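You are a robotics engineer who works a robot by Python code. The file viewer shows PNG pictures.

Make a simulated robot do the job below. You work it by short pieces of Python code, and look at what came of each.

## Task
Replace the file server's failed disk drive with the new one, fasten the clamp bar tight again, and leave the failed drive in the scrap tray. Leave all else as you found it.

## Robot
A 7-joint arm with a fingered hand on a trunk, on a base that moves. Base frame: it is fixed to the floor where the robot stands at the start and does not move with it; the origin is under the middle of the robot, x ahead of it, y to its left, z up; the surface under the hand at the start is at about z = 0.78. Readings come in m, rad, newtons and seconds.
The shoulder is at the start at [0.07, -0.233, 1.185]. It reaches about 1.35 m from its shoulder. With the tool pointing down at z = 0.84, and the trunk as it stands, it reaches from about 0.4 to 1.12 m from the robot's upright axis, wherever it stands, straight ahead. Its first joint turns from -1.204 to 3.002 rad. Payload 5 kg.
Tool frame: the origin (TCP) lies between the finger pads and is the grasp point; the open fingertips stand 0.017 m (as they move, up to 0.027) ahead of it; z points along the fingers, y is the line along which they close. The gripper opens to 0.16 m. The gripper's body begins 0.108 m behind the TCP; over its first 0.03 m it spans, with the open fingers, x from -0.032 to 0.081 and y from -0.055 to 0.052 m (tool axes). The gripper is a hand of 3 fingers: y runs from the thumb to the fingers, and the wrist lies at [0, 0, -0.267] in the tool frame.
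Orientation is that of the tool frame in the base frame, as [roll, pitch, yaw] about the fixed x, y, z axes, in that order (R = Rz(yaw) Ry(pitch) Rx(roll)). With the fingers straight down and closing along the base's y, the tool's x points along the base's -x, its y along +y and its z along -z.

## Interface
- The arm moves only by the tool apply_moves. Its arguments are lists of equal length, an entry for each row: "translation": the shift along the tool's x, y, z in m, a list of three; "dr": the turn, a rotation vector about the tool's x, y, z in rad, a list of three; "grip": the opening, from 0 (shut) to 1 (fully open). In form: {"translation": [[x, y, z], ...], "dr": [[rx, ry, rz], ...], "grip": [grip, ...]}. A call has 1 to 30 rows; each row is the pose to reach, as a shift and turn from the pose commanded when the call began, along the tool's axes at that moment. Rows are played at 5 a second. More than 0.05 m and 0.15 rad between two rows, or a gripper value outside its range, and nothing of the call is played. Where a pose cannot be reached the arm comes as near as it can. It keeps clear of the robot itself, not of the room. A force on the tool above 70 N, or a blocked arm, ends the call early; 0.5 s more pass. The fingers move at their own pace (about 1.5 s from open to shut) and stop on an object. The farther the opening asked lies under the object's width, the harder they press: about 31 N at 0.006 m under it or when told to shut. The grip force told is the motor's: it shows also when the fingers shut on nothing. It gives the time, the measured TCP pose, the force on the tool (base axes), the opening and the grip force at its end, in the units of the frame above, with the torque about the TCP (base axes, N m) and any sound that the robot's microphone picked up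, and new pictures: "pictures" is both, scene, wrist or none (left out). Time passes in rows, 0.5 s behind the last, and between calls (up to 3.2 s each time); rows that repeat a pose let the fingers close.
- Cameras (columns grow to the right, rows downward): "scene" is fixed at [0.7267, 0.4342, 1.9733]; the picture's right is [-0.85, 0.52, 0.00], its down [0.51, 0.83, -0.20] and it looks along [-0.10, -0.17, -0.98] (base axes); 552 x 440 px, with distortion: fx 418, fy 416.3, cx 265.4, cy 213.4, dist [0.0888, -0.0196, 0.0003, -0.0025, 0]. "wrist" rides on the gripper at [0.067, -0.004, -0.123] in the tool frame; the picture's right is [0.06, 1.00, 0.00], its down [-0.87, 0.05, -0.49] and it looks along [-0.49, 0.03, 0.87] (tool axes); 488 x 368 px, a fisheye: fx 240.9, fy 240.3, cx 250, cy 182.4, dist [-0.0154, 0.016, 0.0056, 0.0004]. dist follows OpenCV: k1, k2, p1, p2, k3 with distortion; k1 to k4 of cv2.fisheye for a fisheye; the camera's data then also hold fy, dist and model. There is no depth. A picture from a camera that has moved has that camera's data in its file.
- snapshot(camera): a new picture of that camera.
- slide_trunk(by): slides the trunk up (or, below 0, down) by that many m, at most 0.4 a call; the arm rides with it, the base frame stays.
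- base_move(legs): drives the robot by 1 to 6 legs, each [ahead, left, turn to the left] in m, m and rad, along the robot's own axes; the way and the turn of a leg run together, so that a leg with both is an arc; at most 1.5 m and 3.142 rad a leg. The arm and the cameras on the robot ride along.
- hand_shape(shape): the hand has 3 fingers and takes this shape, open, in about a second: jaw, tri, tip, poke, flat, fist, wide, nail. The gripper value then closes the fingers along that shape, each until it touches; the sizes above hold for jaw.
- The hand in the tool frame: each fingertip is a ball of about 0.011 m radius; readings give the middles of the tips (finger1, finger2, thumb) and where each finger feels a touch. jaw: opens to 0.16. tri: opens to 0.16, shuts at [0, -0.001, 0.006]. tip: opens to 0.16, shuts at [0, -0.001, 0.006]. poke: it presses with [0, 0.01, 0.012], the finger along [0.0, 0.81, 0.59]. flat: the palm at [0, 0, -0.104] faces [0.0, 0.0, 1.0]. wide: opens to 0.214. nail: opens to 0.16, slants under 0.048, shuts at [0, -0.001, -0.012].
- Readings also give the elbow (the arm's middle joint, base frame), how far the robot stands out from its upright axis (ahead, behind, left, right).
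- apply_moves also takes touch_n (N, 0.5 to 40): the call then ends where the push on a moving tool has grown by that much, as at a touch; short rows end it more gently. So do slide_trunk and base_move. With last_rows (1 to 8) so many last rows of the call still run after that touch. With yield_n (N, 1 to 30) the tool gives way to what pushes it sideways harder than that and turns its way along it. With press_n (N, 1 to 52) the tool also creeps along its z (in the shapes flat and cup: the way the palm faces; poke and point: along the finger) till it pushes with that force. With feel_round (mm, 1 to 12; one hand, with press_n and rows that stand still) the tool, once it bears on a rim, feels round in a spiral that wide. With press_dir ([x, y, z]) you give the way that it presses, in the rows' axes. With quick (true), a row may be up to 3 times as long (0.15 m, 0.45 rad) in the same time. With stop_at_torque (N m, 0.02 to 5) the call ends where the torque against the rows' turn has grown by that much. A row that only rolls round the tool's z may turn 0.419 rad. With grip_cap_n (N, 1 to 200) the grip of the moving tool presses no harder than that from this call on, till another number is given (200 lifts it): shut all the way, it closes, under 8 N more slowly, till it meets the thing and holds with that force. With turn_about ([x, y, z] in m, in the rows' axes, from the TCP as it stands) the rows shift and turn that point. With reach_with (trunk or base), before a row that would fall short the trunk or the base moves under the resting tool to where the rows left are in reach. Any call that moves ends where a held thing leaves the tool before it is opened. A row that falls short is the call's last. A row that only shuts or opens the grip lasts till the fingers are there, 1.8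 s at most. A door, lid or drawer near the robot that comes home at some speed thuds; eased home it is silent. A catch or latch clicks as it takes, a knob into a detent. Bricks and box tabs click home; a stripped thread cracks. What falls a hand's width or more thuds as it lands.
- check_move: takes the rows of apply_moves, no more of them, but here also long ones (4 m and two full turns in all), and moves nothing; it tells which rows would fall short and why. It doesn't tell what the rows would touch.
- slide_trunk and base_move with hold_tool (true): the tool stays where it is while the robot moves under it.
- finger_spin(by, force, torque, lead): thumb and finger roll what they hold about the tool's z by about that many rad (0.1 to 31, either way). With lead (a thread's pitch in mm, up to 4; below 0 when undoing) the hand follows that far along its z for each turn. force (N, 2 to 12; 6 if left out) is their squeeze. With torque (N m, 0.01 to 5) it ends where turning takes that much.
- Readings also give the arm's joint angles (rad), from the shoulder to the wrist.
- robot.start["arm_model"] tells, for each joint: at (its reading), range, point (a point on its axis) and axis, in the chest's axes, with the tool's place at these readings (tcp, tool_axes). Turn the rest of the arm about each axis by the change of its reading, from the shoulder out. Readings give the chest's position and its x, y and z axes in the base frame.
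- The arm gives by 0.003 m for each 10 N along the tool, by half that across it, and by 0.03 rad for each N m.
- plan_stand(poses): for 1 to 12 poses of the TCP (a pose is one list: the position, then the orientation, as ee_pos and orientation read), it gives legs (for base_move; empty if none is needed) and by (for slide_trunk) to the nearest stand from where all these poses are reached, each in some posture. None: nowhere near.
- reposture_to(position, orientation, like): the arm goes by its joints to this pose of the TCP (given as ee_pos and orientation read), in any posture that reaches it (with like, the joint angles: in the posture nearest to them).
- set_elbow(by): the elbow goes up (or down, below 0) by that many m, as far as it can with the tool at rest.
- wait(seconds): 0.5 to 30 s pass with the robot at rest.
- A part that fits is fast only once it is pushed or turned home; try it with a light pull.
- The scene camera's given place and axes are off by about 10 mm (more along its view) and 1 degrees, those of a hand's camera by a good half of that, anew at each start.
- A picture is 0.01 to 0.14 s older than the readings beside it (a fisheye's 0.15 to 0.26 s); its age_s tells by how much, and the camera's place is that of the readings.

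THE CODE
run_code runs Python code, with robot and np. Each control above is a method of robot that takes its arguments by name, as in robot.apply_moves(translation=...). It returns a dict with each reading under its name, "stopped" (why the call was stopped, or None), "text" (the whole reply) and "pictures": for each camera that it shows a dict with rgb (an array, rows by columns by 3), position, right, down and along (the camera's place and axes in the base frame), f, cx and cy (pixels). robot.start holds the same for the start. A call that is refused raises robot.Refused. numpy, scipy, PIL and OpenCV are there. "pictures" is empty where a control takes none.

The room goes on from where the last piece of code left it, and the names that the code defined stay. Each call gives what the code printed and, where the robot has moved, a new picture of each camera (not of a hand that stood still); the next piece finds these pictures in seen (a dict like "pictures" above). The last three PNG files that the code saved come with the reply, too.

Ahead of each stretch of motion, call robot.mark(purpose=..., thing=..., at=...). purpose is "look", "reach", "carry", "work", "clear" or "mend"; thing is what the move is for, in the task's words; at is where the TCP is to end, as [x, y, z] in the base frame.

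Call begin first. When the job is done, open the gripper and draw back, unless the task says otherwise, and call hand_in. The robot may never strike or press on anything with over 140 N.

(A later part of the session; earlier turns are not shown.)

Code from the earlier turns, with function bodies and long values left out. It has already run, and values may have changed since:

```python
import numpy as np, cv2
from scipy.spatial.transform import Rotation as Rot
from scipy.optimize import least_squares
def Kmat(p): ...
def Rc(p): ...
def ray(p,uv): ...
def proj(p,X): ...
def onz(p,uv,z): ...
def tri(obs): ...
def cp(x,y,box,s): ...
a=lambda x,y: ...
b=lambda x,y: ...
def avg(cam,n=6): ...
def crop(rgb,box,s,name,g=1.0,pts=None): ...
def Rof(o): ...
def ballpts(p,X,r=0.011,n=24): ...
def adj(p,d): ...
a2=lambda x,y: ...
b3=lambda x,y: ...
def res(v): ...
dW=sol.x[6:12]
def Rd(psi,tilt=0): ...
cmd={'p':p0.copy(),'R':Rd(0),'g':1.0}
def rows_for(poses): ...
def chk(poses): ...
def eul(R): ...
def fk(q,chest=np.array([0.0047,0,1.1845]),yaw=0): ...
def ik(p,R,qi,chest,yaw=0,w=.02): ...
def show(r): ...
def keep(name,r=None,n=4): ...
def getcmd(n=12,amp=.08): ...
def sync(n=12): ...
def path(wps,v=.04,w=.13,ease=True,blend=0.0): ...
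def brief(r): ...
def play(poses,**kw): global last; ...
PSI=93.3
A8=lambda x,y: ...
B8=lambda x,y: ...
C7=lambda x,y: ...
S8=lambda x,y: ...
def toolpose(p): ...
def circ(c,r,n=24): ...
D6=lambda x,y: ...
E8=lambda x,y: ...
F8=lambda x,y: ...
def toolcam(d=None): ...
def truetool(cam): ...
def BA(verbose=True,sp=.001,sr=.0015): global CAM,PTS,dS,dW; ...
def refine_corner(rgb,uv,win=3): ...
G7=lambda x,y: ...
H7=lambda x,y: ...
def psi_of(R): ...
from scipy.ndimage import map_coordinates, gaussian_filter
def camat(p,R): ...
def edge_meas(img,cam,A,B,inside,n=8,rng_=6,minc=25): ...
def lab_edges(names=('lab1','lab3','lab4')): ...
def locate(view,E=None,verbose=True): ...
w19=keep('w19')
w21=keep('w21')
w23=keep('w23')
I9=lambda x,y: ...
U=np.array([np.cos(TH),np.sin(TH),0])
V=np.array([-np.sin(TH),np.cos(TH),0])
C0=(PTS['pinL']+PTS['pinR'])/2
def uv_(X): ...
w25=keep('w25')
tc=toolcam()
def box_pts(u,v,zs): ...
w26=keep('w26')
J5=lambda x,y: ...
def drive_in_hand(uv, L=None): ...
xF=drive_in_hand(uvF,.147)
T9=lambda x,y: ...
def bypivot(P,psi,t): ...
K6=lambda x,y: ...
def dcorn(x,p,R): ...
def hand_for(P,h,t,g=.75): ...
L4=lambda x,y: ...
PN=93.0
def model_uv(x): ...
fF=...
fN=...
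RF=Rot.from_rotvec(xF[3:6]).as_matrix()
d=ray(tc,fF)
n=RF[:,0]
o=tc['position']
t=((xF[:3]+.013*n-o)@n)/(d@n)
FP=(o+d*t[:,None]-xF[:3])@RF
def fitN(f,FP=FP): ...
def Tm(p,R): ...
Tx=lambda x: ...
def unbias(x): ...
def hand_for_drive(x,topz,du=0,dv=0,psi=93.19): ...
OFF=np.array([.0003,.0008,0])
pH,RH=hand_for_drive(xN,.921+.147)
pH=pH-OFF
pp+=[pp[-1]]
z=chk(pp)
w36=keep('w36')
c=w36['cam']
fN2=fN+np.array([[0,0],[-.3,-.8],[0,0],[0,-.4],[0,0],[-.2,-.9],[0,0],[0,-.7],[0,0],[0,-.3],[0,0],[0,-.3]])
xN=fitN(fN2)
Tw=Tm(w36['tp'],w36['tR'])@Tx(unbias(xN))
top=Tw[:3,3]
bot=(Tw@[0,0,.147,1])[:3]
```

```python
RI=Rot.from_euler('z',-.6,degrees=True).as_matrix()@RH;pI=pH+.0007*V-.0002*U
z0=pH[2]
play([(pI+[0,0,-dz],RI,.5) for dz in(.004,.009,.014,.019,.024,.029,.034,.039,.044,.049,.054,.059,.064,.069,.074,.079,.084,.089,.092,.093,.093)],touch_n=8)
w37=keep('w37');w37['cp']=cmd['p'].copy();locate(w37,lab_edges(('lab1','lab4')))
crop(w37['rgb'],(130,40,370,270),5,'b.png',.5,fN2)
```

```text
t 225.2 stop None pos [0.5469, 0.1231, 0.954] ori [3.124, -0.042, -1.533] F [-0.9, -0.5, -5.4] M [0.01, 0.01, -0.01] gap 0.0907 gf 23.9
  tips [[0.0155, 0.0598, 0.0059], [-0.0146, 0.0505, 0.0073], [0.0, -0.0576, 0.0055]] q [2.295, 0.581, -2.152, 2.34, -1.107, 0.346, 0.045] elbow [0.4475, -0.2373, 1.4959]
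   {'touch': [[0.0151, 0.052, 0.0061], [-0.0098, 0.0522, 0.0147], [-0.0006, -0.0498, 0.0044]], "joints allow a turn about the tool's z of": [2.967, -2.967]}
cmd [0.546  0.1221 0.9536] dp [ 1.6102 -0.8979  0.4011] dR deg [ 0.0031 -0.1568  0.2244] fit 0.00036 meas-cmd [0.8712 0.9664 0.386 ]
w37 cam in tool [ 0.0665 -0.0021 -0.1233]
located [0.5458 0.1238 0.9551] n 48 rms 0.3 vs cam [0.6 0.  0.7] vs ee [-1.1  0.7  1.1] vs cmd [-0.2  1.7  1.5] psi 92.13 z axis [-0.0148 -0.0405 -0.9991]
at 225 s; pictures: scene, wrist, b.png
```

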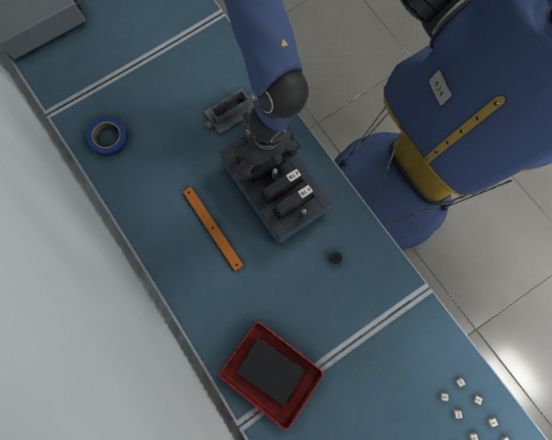

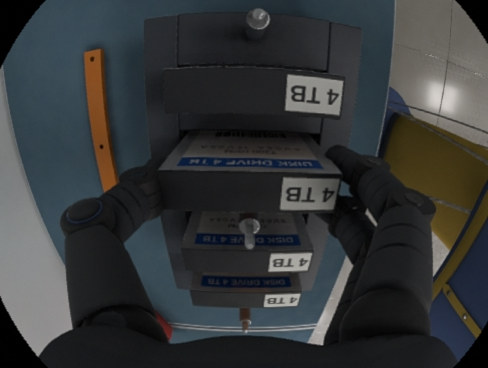

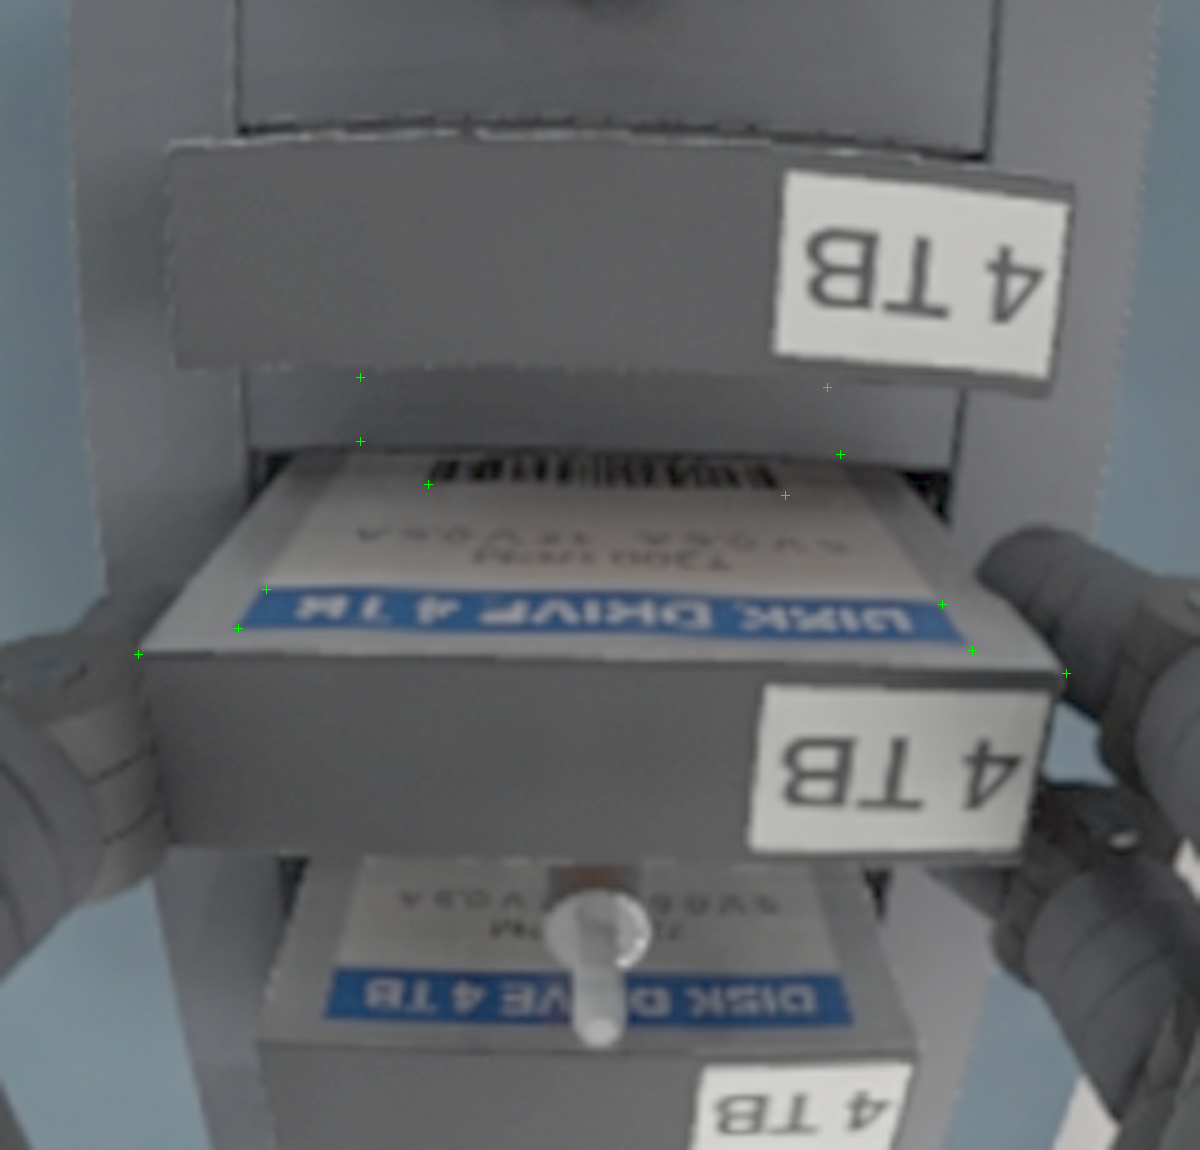

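```python
robot.mark(purpose='work',thing='new drive',at=[.546,.122,.935])
pI,RI=cmd['p'].copy(),cmd['R'].copy()
play([(pI+[0,0,-dz],RI,.5) for dz in np.r_[.003,.006,np.arange(.008,.0281,.002)]],touch_n=32)
w38=keep('w38');w38['cp']=cmd['p'].copy();locate(w38,lab_edges(('lab1','lab4')))
crop(w38['rgb'],(130,40,370,270),5,'b.png',.5,fN2)
```

```text
t 228.2 stop None pos [0.5468, 0.1223, 0.9355] ori [3.127, -0.042, -1.538] F [-2.4, -0.7, 22.0] M [-0.07, 0.02, -0.05] gap 0.0896 gf 23.6
  tips [[0.0155, 0.0598, 0.0059], [-0.0143, 0.0516, 0.0053], [-0.0008, -0.0568, 0.0052]] q [2.262, 0.574, -2.166, 2.34, -1.098, 0.302, 0.047] elbow [0.4612, -0.2362, 1.4835]
   {'touch': [[0.0147, 0.0533, 0.0067], [-0.0083, 0.0534, 0.0143], [0.0006, -0.0483, 0.0054]], "joints allow a turn about the tool's z of": [2.967, -2.967], 'heard': 'snap'}
cmd [0.546  0.1219 0.9254] dp [-0.039  -0.2098 -0.171 ] dR deg [-0.0194  0.1131 -0.1879] fit 0.00046 meas-cmd [ 0.8102  0.3763 10.0569]
w38 cam in tool [ 0.0651 -0.0024 -0.1235]
located [0.5457 0.1233 0.9362] n 48 rms 0.28 vs cam [ 0.4 -0.9  0.2] vs ee [-1.1  1.   0.7] vs cmd [-0.2  1.4 10.8] psi 92.02 z axis [-0.0104 -0.0421 -0.9991]
at 228 s; pictures: scene, wrist, b.png
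```

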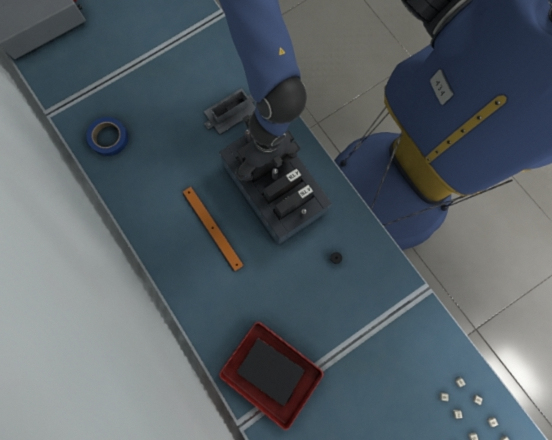

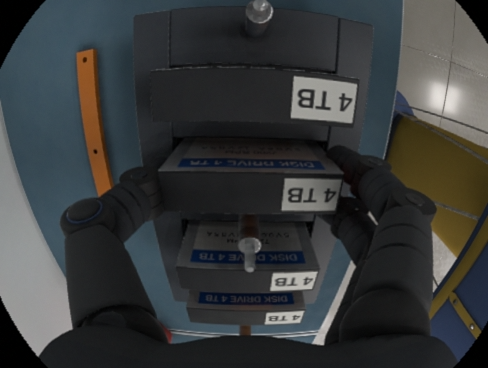

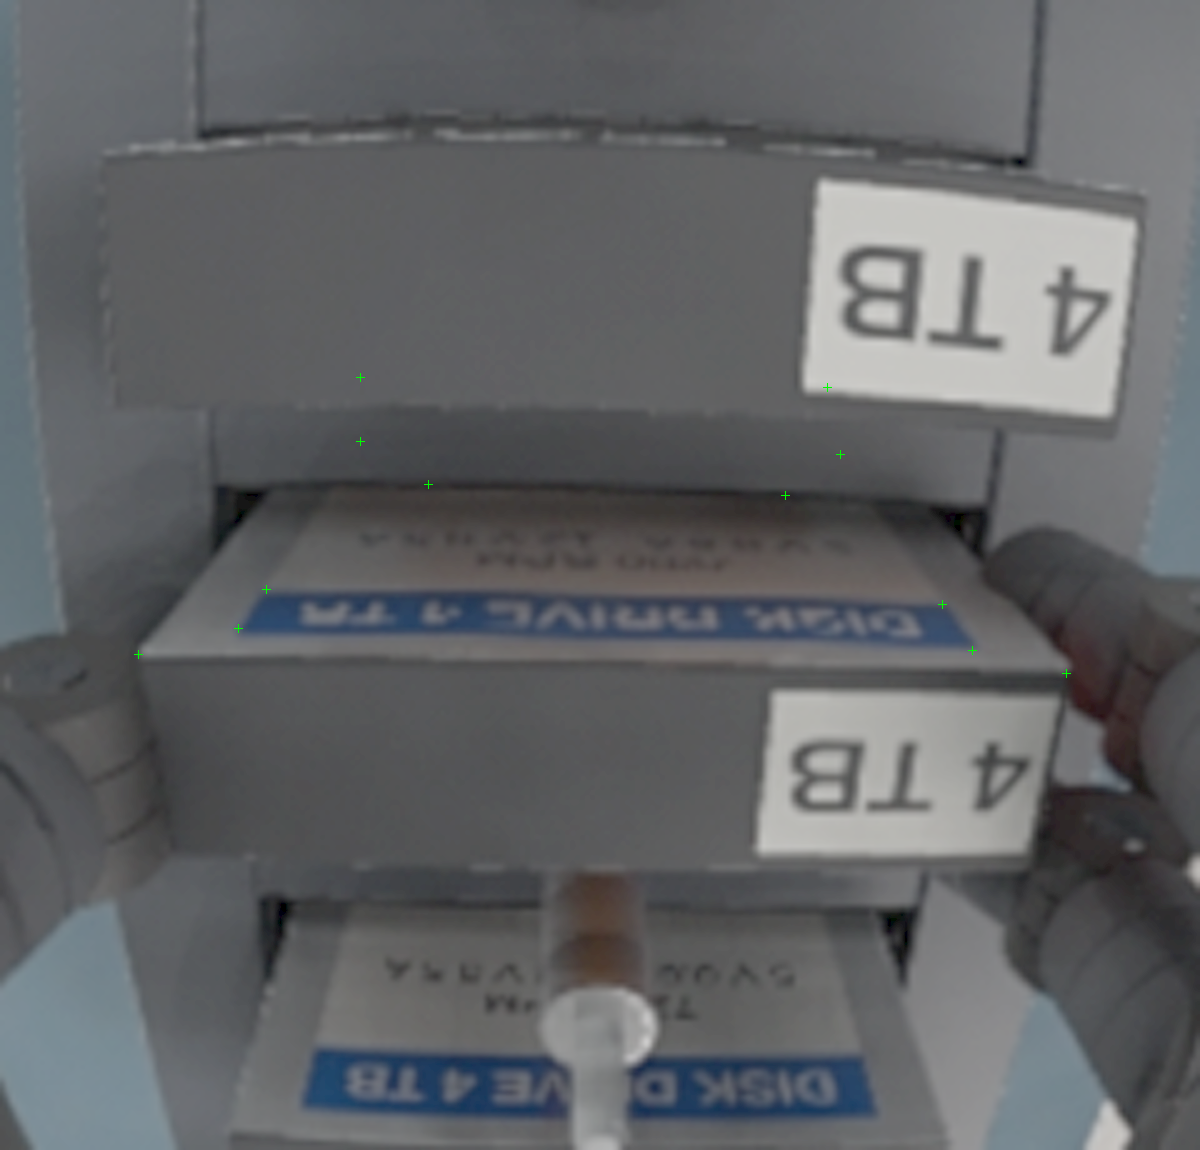

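```python
pS=cmd['p'].copy();pS[0]-=.0002
play([(np.r_[pS[:2],z],cmd['R'],.5) for z in(.929,.933,.936,.938,.939,.939,.939)])
w39=keep('w39');w39['cp']=cmd['p'].copy();locate(w39,lab_edges(('lab1','lab4')))
```

```text
t 229.8 stop None pos [0.5459, 0.1214, 0.9361] ori [3.129, -0.037, -1.538] F [-1.1, 3.2, -16.1] M [0.05, -0.24, -0.08] gap 0.0906 gf 24.4
  tips [[0.0155, 0.0598, 0.0059], [-0.0154, 0.05, 0.0067], [0.0005, -0.0581, 0.0054]] q [2.269, 0.579, -2.164, 2.347, -1.096, 0.304, 0.052] elbow [0.4558, -0.2378, 1.4862]
   {'mean force': [-1.4, 4.16, -14.43], 'touch': [[0.0155, 0.0516, 0.0058], [-0.0088, 0.0537, 0.0145], [-0.0001, -0.0487, 0.0049]], "joints allow a turn about the tool's z of": [2.967, -2.967]}
w39 cam in tool [ 0.0655 -0.0039 -0.1239]
located [0.5457 0.1232 0.9375] n 48 rms 0.31 vs cam [-0.1  0.6  0.7] vs ee [-0.2  1.8  1.4] vs cmd [-0.1  1.3 -1.5] psi 91.99 z axis [-0.0105 -0.0398 -0.9992]
at 230 s; pictures: scene, wrist
```

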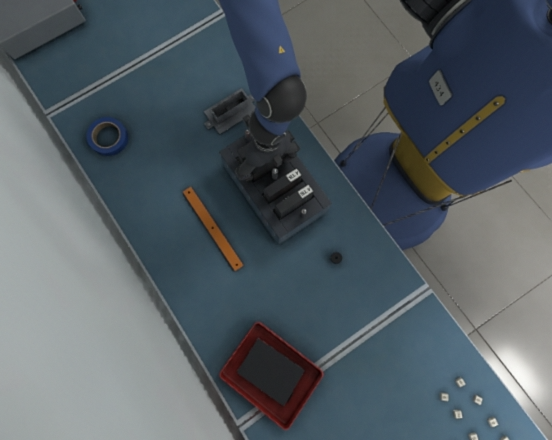

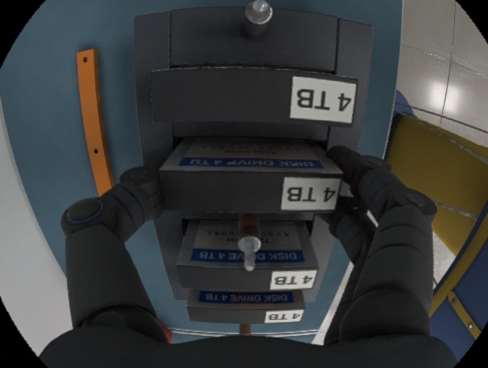

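```python
robot.mark(purpose='clear',thing='new drive',at=[.546,.122,1.01])
pS=np.r_[pS[:2],.933];RS=cmd['R'].copy()
play([(pS+[0,0,.002],RS,.5),(pS,RS,.5),(pS,RS,.62),(pS,RS,.76),(pS,RS,.76)])
w40=keep('w40');w40['cp']=cmd['p'].copy();locate(w40,lab_edges(('lab1','lab4')))
crop(w40['rgb'],(130,40,390,270),5,'b.png',.5)
```

```text
t 232.1 stop None pos [0.5453, 0.122, 0.9337] ori [3.127, -0.038, -1.536] F [0.6, -0.4, 0.1] M [0.0, 0.02, 0.01] gap 0.1235 gf 0.1
  tips [[0.0149, 0.0708, 0.006], [-0.0152, 0.0714, 0.007], [0.0001, -0.073, 0.0054]] q [2.26, 0.578, -2.166, 2.346, -1.094, 0.297, 0.051] elbow [0.4611, -0.2359, 1.484]
   {'mean force': [0.31, 0.4, 0.26], "joints allow a turn about the tool's z of": [2.967, -2.967]}
w40 cam in tool [ 0.0658 -0.0022 -0.1217]
located [0.5454 0.1232 0.9339] n 48 rms 0.27 vs cam [1.8 0.1 1.5] vs ee [0.1 1.2 0.2] vs cmd [-0.4  1.3  0.9] psi 92.01 z axis [-0.0122 -0.0388 -0.9992]
at 232 s; pictures: scene, wrist, b.png
```

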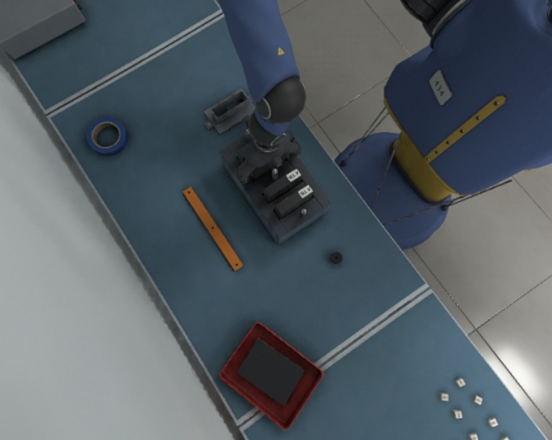

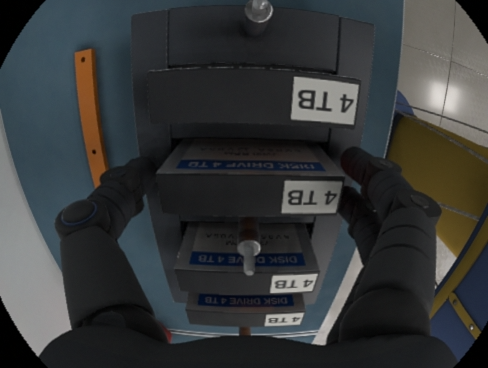

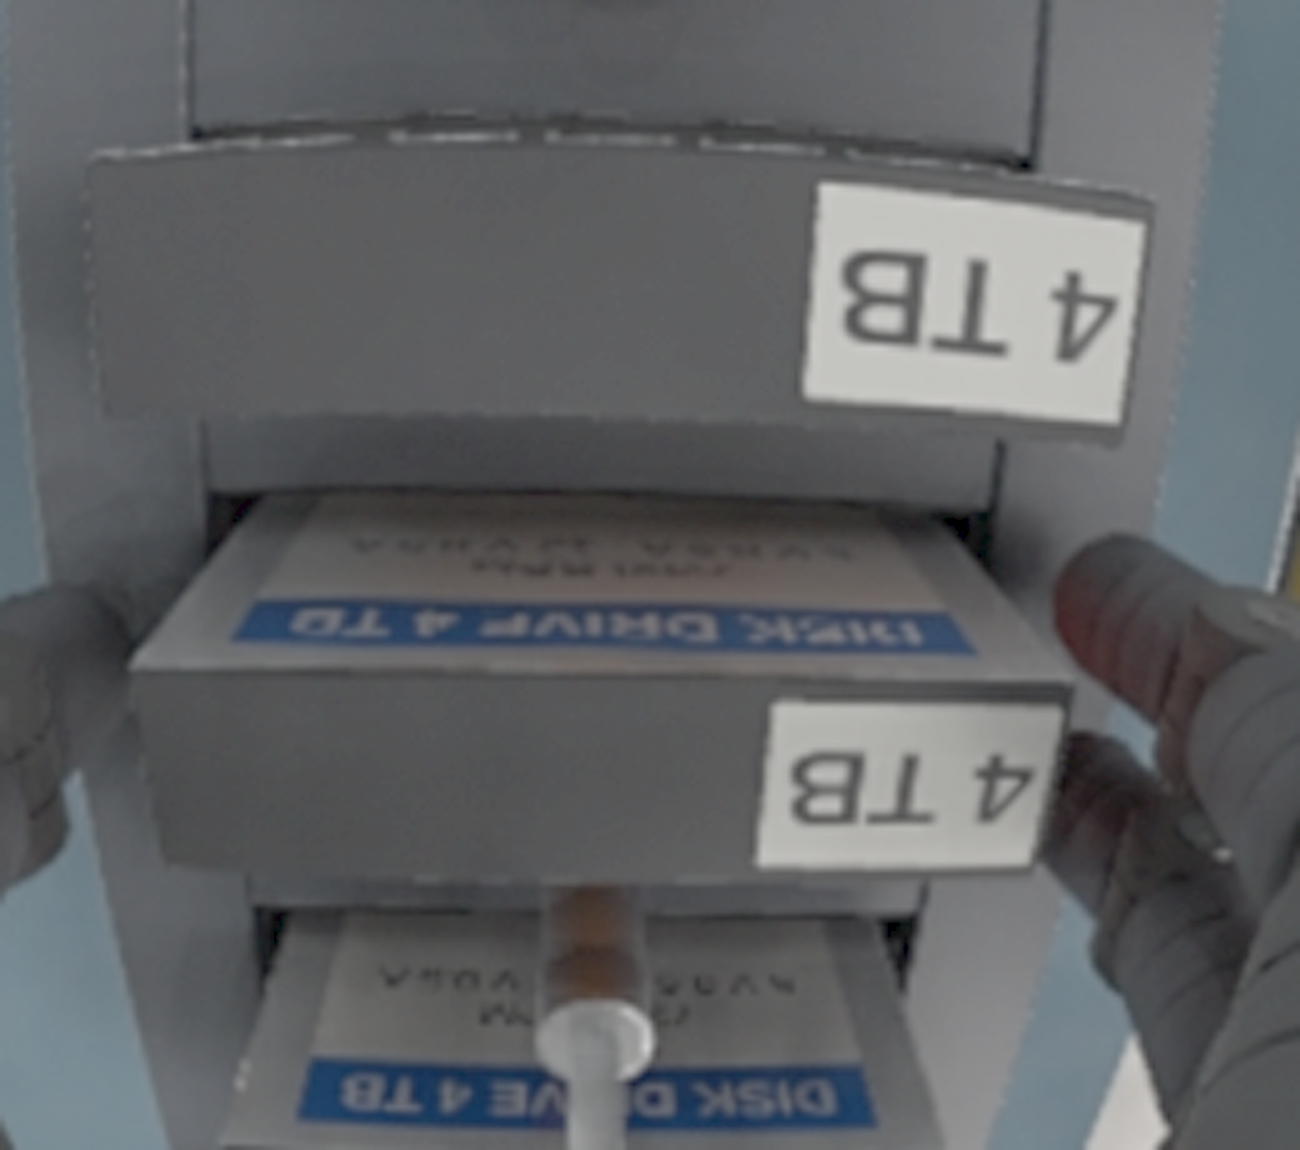

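```python
c=w40['cam']
for z in(.9585,.9595,.9605):print(z,uv_(onz(c,[J5(773,702),J5(1064,708),J5(1031,865),J5(756,865),J5(130,667),J5(1075,683)],z)).tolist())
print('lab1',uv_([PTS['lab1 '+k] for k in('fR','nR','nL','fL')]).tolist())
Wc=adj(w23,dW);hb=onz(Wc,[cp(377,598,(150,0),4),cp(356,1027,(150,0),4)],.789);print('bar holes',hb,np.degrees(np.arctan2(*(hb[1]-hb[0])[1::-1])))
play(path([(pS+[0,0,.04],RS,.78),([.56,.124,1.02],Rd(PSI),.9)],v=.025,blend=.5))
last=robot.hand_shape(shape='nail');cmd['g']=1.0
BP=np.array([.7548,.1606,.778])
robot.mark(purpose='reach',thing='clamp bar',at=BP.tolist())
pp=path([([.70,.15,1.02],Rd(PSI),.5),([.7548,.1606,.94],Rd(PSI),.25),(BP+[0,0,.025],Rd(PSI),.25)],v=.035,blend=1.0)
pp+=[(BP+[0,0,.023],Rd(PSI),.25)];play(pp)
w41=keep('w41');w41['cp']=cmd['p'].copy()
crop(w41['rgb'],(150,0,350,330),4,'b.png',.5)
```

```text
0.9585 [[-17.0, -45.7], [-49.5, -45.8], [-50.0, -25.3], [-17.1, -25.5], [50.3, -48.3], [-50.2, -48.8]]
0.9595 [[-16.8, -46.2], [-49.0, -46.3], [-49.5, -26.0], [-16.9, -26.2], [49.9, -48.8], [-49.7, -49.3]]
0.9605 [[-16.6, -46.6], [-48.5, -46.7], [-49.0, -26.7], [-16.7, -26.8], [49.5, -49.2], [-49.2, -49.7]]
lab1 [[-16.4, -98.1], [-49.2, -98.0], [-49.2, -77.3], [-16.4, -77.6]]
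bar holes [[0.7548 0.1627 0.789 ]
 [0.7482 0.2906 0.789 ]] 92.96448242653986
t 233.6 stop None pos [0.5584, 0.125, 1.0205] ori [3.141, 0.005, -1.512] F [0.4, 1.2, 0.0] M [0.04, 0.03, -0.04] gap 0.1431 gf 0.2
  tips [[0.0146, 0.083, 0.0056], [-0.0149, 0.0838, 0.0073], [-0.0001, -0.0843, 0.0048]] q [2.391, 0.623, -2.119, 2.302, -1.119, 0.461, -0.03] elbow [0.4081, -0.2585, 1.5225]
   {"joints allow a turn about the tool's z of": [2.967, -2.967]}
t 237.5 stop None pos [0.755, 0.162, 0.8005] ori [3.142, 0.001, -1.509] F [0.0, -0.4, -0.2] M [0.01, 0.01, -0.04] gap 0.0397 gf 0.0
  tips [[0.0151, 0.0298, -0.0124], [-0.015, 0.0299, -0.0118], [0.0, -0.0316, -0.0129]] q [1.962, 0.428, -2.218, 1.824, -1.028, 0.225, -0.291] elbow [0.5635, -0.1629, 1.371]
   {"joints allow a turn about the tool's z of": [3.316, -2.793]}
w41 cam in tool [ 0.0666 -0.0027 -0.1241]
at 237 s; pictures: scene, wrist, b.png
```

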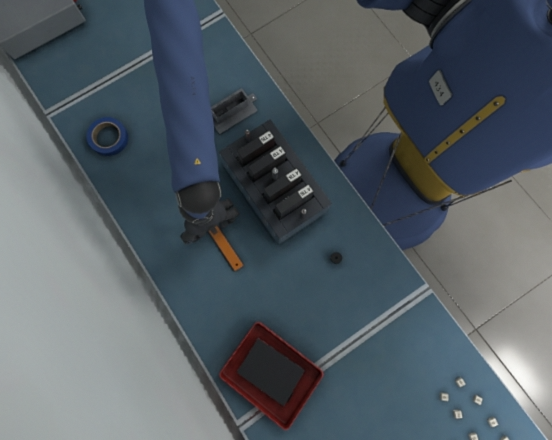

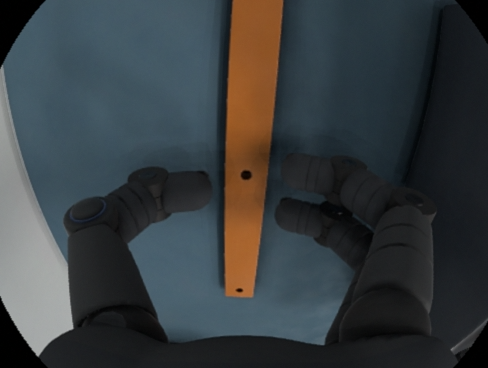

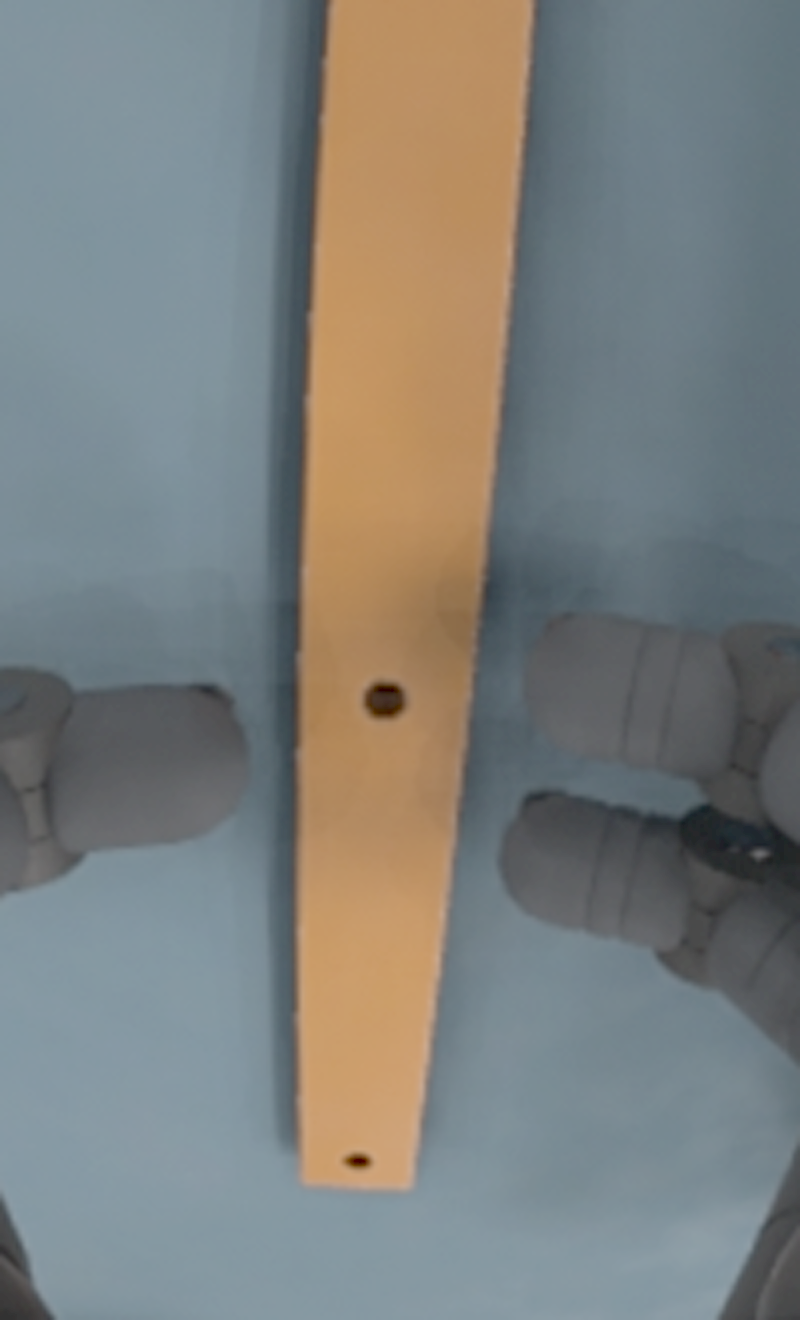

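```python
def hole(view,uv,r=7):
    g=view['rgb'][...,0].astype(float);x,y=int(round(uv[0])),int(round(uv[1]))
    P=g[y-r:y+r+1,x-r:x+r+1];bg=np.median(np.r_[P[0],P[-1],P[:,0],P[:,-1]]);w=np.clip((bg-P)/(bg*.45),0,1);w[w<.25]=0
    yy,xx=np.mgrid[y-r:y+r+1,x-r:x+r+1];return np.array([(w*xx).sum(),(w*yy).sum()])/w.sum()
def bar_in_hand(view,uc,uf,verbose=True):
    """pose of the bar (origin: centre hole on top face; x toward the camera) in the tool frame"""
    hc,hf=hole(view,uc,8),hole(view,uf,6)
    img=gaussian_filter(view['rgb'][...,0].astype(float)-view['rgb'][...,2].astype(float),.5)
    Xc=onz(tc,hc,0);x=np.r_[0,0,view.get('bz',0.),0,0,0,.0145]
    x[:3]=onz(tc,hc,x[2])
    for rr in(8,3,2):
        R=Rot.from_rotvec(x[3:6]).as_matrix();M=[]
        for s in(-1,1):
            for a0,a1 in((.035,.10),(-.135,-.04)):
                A=x[:3]+R@[a0,s*x[6],0];B=x[:3]+R@[a1,s*x[6],0]
                for X,u,n in edge_meas(img,tc,A,B,x[:3]+R@[(a0+a1)/2,0,0],n=8,rng_=rr,minc=8):M.append(((X-x[:3])@R[:,0],s,u,n))
        a_=np.array([m[0] for m in M]);s_=np.array([m[1] for m in M]);Uu=np.array([m[2] for m in M]);N=np.array([m[3] for m in M])
        def f(x):
            R=Rot.from_rotvec(x[3:6]).as_matrix()
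            return np.r_[((proj(tc,x[:3]+np.c_[a_,s_*x[6],0*a_]@R.T)-Uu)*N).sum(1)/.4,(proj(tc,x[:3])-hc)/.15,(proj(tc,x[:3]+R@[-.1272,0,0])-hf)/.15,x[3]/.05,(x[6]-BW)/BWs]
        s=least_squares(f,x,loss='soft_l1',x_scale=.001);x=s.x
    if verbose:print('bar in hand',x[:3],'rot',np.degrees(x[3:6]),'halfw',x[6].round(5),'n',len(M),'rms',np.sqrt(np.mean(s.fun**2)).round(2),hc,hf)
    return x
BW,BWs=.0142,.001
w21['bz']=-.014;bar_in_hand(w21,(244,196),(239,310))
w19['bz']=-.014;bar_in_hand(w19,(244,195),(239,310))
w41['bz']=.011;xb=bar_in_hand(w41,(246,175),(239,290))
```

```text
bar in hand [ 0.0008 -0.0012 -0.0186] rot [ 0.9933  0.7812 -0.0109] halfw 0.01357 n 32 rms 0.26 [244.1885 195.111 ] [238.8858 311.5126]
bar in hand [ 0.0007 -0.001  -0.0182] rot [0.7159 0.6654 0.0517] halfw 0.01357 n 32 rms 0.39 [244.5142 194.9355] [238.8107 311.4375]
bar in hand [ 0.0001 -0.0006  0.0083] rot [ 0.856  -0.0708  0.5177] halfw 0.01388 n 32 rms 0.65 [246.3044 174.2082] [238.6406 290.4913]
at 237 s; pictures: none, as the robot has not moved
```

```python
BP=np.array([.7550,.1606,.778]);PB=92.9
play([(np.r_[BP[:2],z],Rd(PB),.235) for z in(.795,.789,.785,.782,.780,.7785,.777,.7755,.774,.7725)],touch_n=3)
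p_=cmd['p'].copy();R_=cmd['R'].copy()
play([(p_,R_,0)]*6,press_n=3,grip_cap_n=5)
w42=keep('w42');w42['cp']=cmd['p'].copy()
crop(w42['rgb'],(150,100,350,330),6,'b.png',.5)
```

```text
t 239.8 stop stopped in row 9: the force on the tool changed by as much as was asked; the commanded pose now lies on the row's line, as far along as the tool got pos [0.7549, 0.1614, 0.7789] ori [3.14, 0.003, -1.518] F [-0.1, -0.2, 1.6] M [-0.01, 0.06, -0.04] gap 0.0387 gf 0.0
  tips [[0.0144, 0.0292, -0.0115], [-0.0151, 0.0289, -0.0126], [0.0001, -0.0311, -0.0128]] q [1.899, 0.447, -2.169, 1.808, -1.068, 0.182, -0.305] elbow [0.5699, -0.1709, 1.3372]
   {'touch': [[0.0159, 0.0227, -0.0009], [-0.0128, 0.0231, -0.0014], None], "joints allow a turn about the tool's z of": [3.316, -2.793], 'stopped in row 9': "the force on the tool changed by as much as was asked; the commanded pose now lies on the row's line, as far along as the tool got"}
cmd [0.755  0.161  0.7783] dp [0.0202 0.3634 5.7617] dR deg [-0.1118 -0.0656  0.3022] fit 0.00041 meas-cmd [-0.1202  0.4366  0.6383]
t 241.7 stop None pos [0.7548, 0.161, 0.7788] ori [3.14, 0.003, -1.518] F [-0.4, 0.9, 2.1] M [0.0, 0.01, -0.05] gap 0.0242 gf 5.2
  tips [[0.0153, 0.0225, -0.0126], [-0.015, 0.0211, -0.0114], [0.0001, -0.0251, -0.0136]] q [1.899, 0.449, -2.169, 1.81, -1.068, 0.182, -0.305] elbow [0.5699, -0.1709, 1.3372]
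   {'mean force': [-0.44, 0.9, 3.18], 'touch': [[0.0154, 0.015, -0.0078], [-0.0152, 0.0129, -0.0106], [-0.0002, -0.0157, -0.0113]], "joints allow a turn about the tool's z of": [3.316, -2.793]}
cmd [0.7551 0.1612 0.7774] dp [ 0.1197  0.2394 -0.8442] dR deg [ 0.2463  0.3921 -0.0759] fit 0.00045 meas-cmd [-0.3399 -0.2028  1.3825]
w42 cam in tool [ 0.0667 -0.0036 -0.1228]
at 242 s; pictures: scene, wrist, b.png
```

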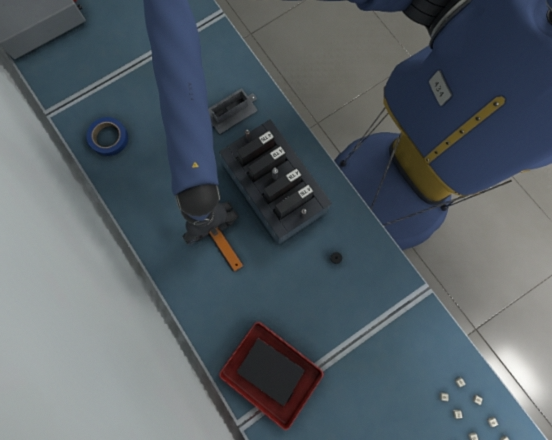

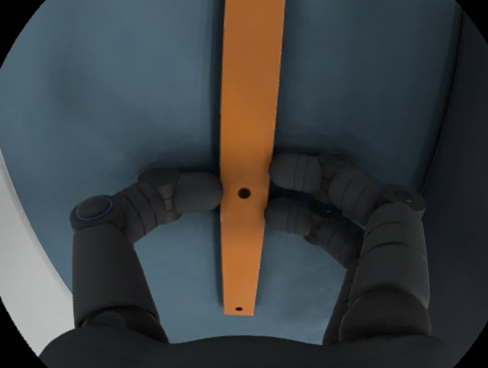

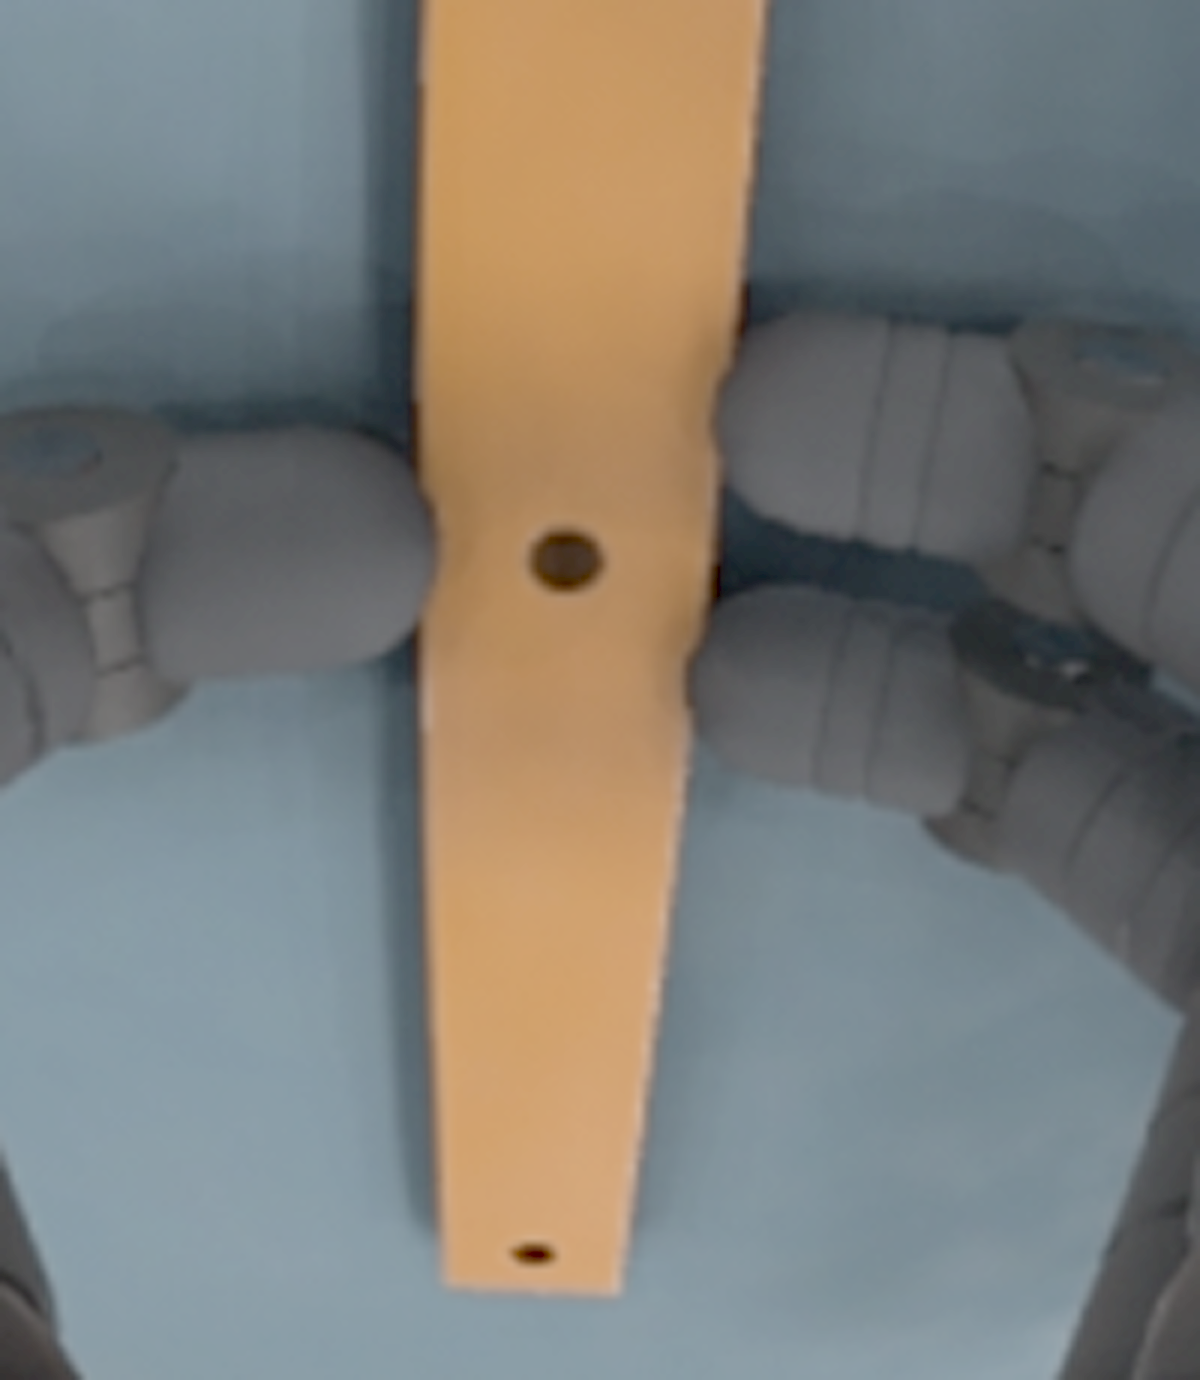

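```python
robot.mark(purpose='carry',thing='clamp bar',at=[.542,.155,.957])
p_=cmd['p'].copy();R_=cmd['R'].copy()
play([(p_+[0,0,dz],R_,0) for dz in(.002,.006,.012,.018,.021,.022)],grip_cap_n=8)
w43=keep('w43');w43['cp']=cmd['p'].copy()
for v in(w42,w43):v['bz']=-.012;bar_in_hand(v,(244,193),(238,308))
crop(w43['rgb'],(150,100,350,330),6,'b.png',.5)
```

```text
t 243.2 stop None pos [0.7542, 0.1612, 0.8003] ori [3.142, 0.003, -1.518] F [-0.3, 0.2, -1.3] M [-0.04, -0.01, -0.01] gap 0.0229 gf 8.0
  tips [[0.0146, 0.0212, -0.012], [-0.015, 0.0211, -0.0114], [0.0001, -0.0251, -0.0136]] q [1.923, 0.456, -2.154, 1.82, -1.089, 0.201, -0.304] elbow [0.5631, -0.1739, 1.3524]
   {'touch': [[0.0151, 0.013, -0.0103], [-0.0148, 0.0123, -0.0109], [0.0004, -0.0164, -0.0106]], "joints allow a turn about the tool's z of": [3.316, -2.793]}
w43 cam in tool [ 0.0662 -0.0042 -0.1246]
bar in hand [-0.0012 -0.0015 -0.0131] rot [0.492  0.0001 0.0769] halfw 0.0139 n 32 rms 0.31 [243.9135 192.8647] [238.2053 309.0887]
bar in hand [ 0.0002 -0.0018 -0.0145] rot [-1.4974  0.118   0.0133] halfw 0.01366 n 32 rms 0.35 [243.2195 192.0945] [237.9376 309.3697]
at 243 s; pictures: scene, wrist, b.png
```

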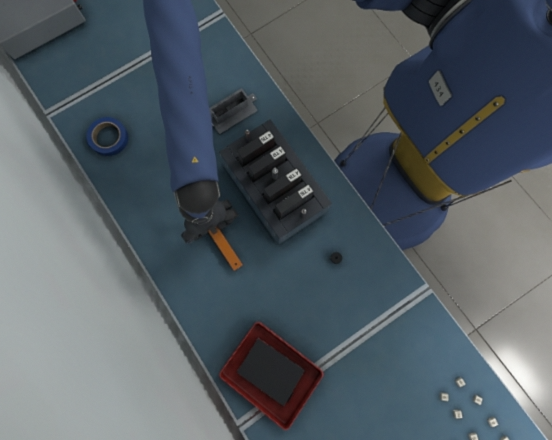

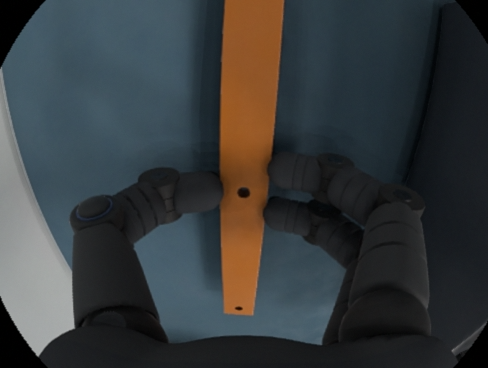

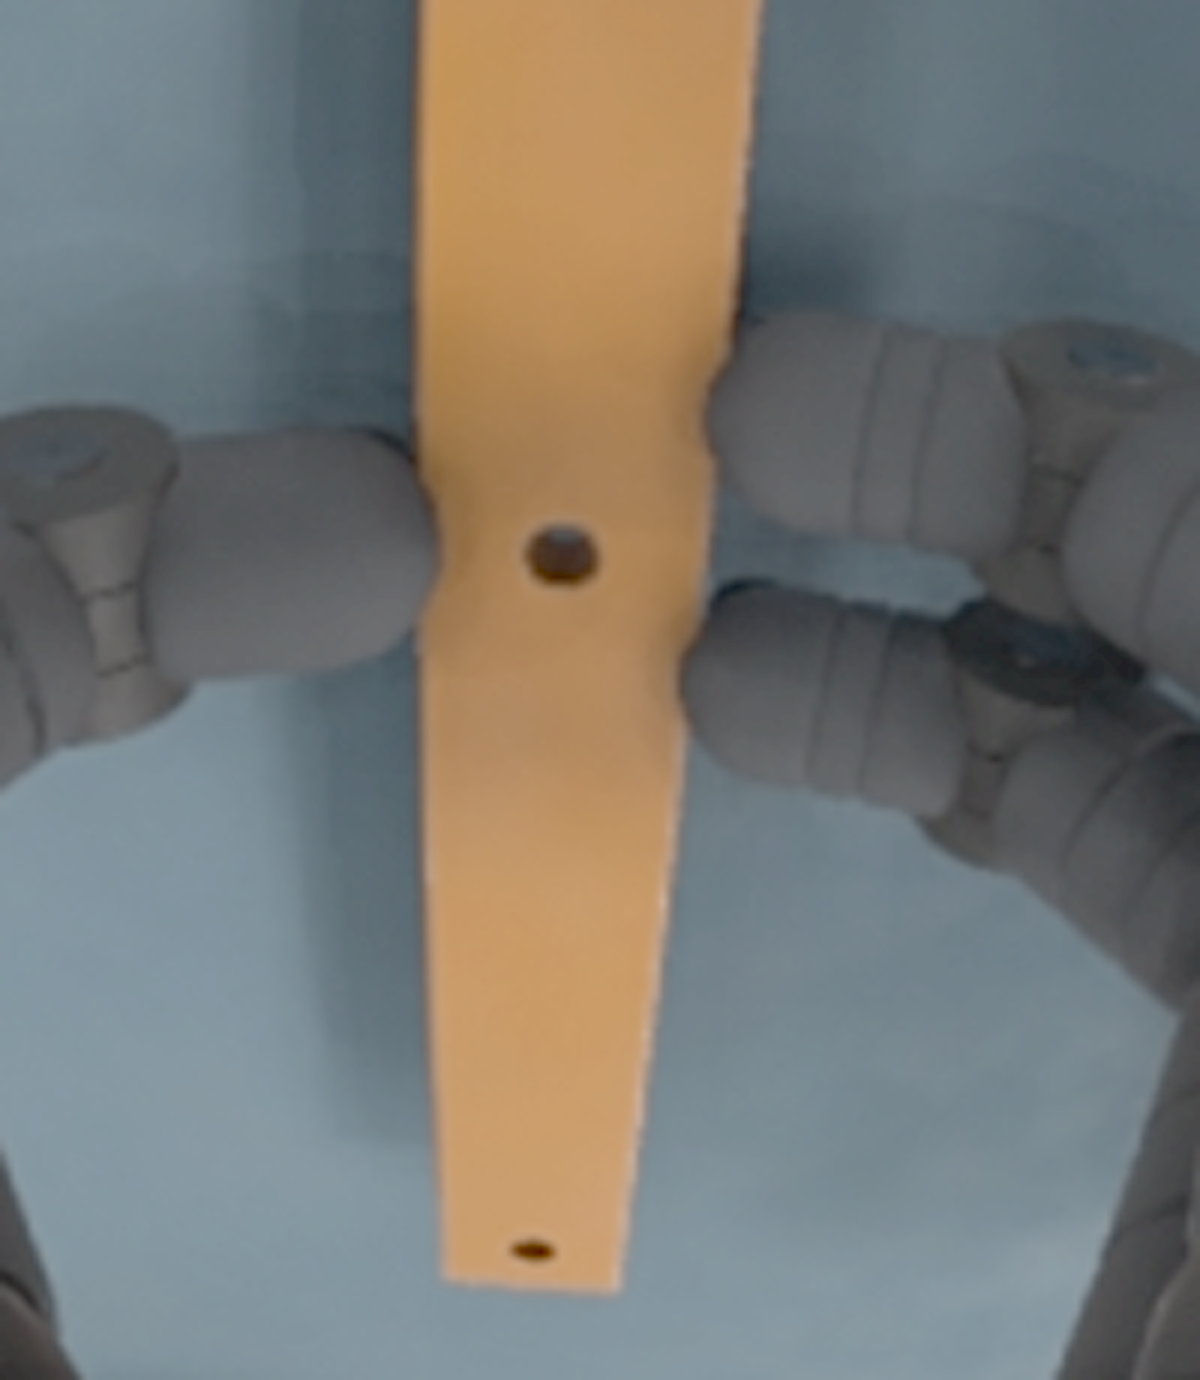

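```python
last=robot.wait(seconds=1.5);brief(last)
w44=keep('w44');w44['cp']=cmd['p'].copy();w44['bz']=-.012;xb=bar_in_hand(w44,(244,193),(238,308))
```

```text
t 244.7 stop None pos [0.7541, 0.1611, 0.8001] ori [3.14, 0.003, -1.518] F [1.0, -0.3, -0.8] M [0.05, 0.0, -0.03] gap 0.0229 gf 7.8
  tips [[0.0146, 0.0212, -0.012], [-0.015, 0.0211, -0.0114], [0.0001, -0.0251, -0.0136]] q [1.923, 0.456, -2.154, 1.82, -1.089, 0.201, -0.304] elbow [0.5631, -0.1739, 1.3524]
   {'mean force': [-0.07, -0.07, -0.96], 'touch': [[0.0154, 0.0117, -0.0114], [-0.0154, 0.0118, -0.0115], [-0.0003, -0.0163, -0.0101]]}
w44 cam in tool [ 0.0661 -0.004  -0.1246]
bar in hand [ 0.0002 -0.0018 -0.0146] rot [-1.4447  0.1586  0.0196] halfw 0.01363 n 32 rms 0.35 [243.219  192.0904] [237.9262 309.34  ]
at 245 s; pictures: scene, wrist
```

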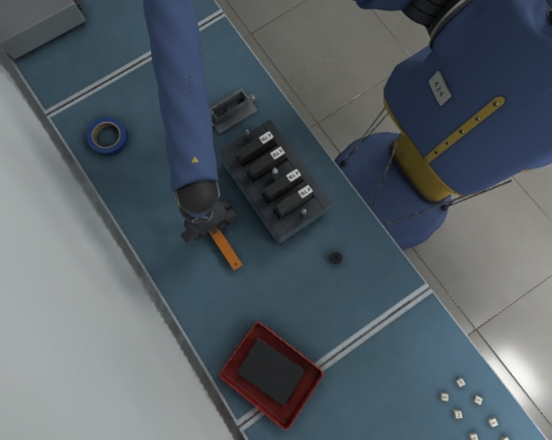

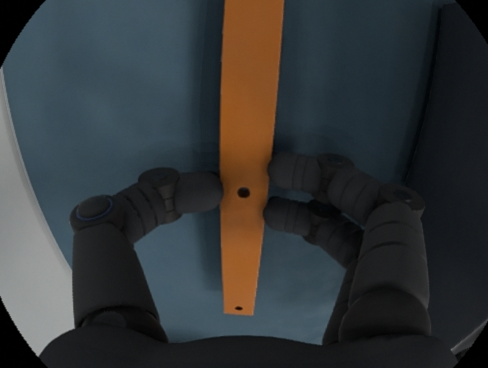

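```python
def holes_world(view,zt,uc,uf):
    hc,hf=hole(view,uc,8),hole(view,uf,6)
    a_=onz(tc,hc,zt);d=ray(tc,hf);o=tc['position']
    t=least_squares(lambda t:np.linalg.norm(o+t*d-a_)-.1272,.23).x[0];b_=o+t*d
    return a_,b_
for v,zt,uc,uf in((w19,-.0148,(244,195),(239,311)),):
    a_,b_=holes_world(v,zt,uc,uf);print('ref in tool',a_,b_,'world',uv_([v['tp']+v['tR']@a_,v['tp']+v['tR']@b_]),(v['tp']+v['tR']@a_)[2],(v['tp']+v['tR']@b_)[2])
ZT=-.0112
ha,hb_=holes_world(w44,ZT,(244,193),(238,308));print(ha,hb_)
PS3=93.2;RB=Rd(PS3)
pB=C0-RB@ha;pB[2]=.994+ZT;pB-=np.array([-.0003,.001,.001]);print(pB)
pp=path([([.754,.16,.94],RB,0),([.70,.158,1.008],RB,0),([.56,.155,1.01],RB,0),([pB[0],pB[1],1.0],RB,0),(pB,RB,0)],v=.028,blend=.9)
pp+=[pp[-1]];print(len(pp));play(pp)
w45=keep('w45');w45['cp']=cmd['p'].copy();locate(w45)
a_,b_=holes_world(w45,ZT,(244,193),(238,308));A_=w45['tp']+w45['tR']@a_;B_=w45['tp']+w45['tR']@b_;print(a_,b_,uv_([A_,B_]),A_[2],B_[2])
crop(w45['rgb'],(150,100,350,330),6,'b.png',.5)
```

```text
ref in tool [-0.0015 -0.001  -0.0148] [-0.1287 -0.0011 -0.0171] world [[  0.8   0.3]
 [  1.  127.5]] 0.9826574059219534 0.9858179865927994
[-0.0018 -0.0018 -0.0112] [-0.129 -0.002 -0.013]
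[0.5403 0.153  0.9818]
17
t 248.4 stop None pos [0.5391, 0.1535, 0.9826] ori [-3.135, -0.002, -1.518] F [-0.1, 0.6, 3.6] M [0.01, -0.03, 0.01] gap 0.02 gf 7.7
  tips [[0.0153, 0.0193, -0.0121], [-0.0156, 0.0201, -0.0124], [-0.0003, -0.0236, -0.0134]] q [2.213, 0.613, -1.958, 2.351, -1.21, 0.36, 0.079] elbow [0.4647, -0.2499, 1.471]
   {'touch': [[0.0151, 0.0115, -0.0061], [-0.0144, 0.0124, -0.0057], [0.0004, -0.016, -0.0019]], "joints allow a turn about the tool's z of": [2.793, -2.967]}
w45 cam in tool [ 0.0666 -0.0022 -0.1228]
located [0.5382 0.1546 0.9825] n 49 rms 0.27 vs cam [ 0.8  0.4 -0. ] vs ee [-0.9  1.1 -0.1] vs cmd [-2.2  1.6  0.7] psi 93.1 z axis [ 0.008   0.0013 -1.    ]
[ 0.0001 -0.0027 -0.0112] [-0.127  -0.0026 -0.0148] [[ -1.   -1.2]
 [ -0.8 126. ]] 0.9937604684872663 0.997492170386404
at 248 s; pictures: scene, wrist, b.png
```

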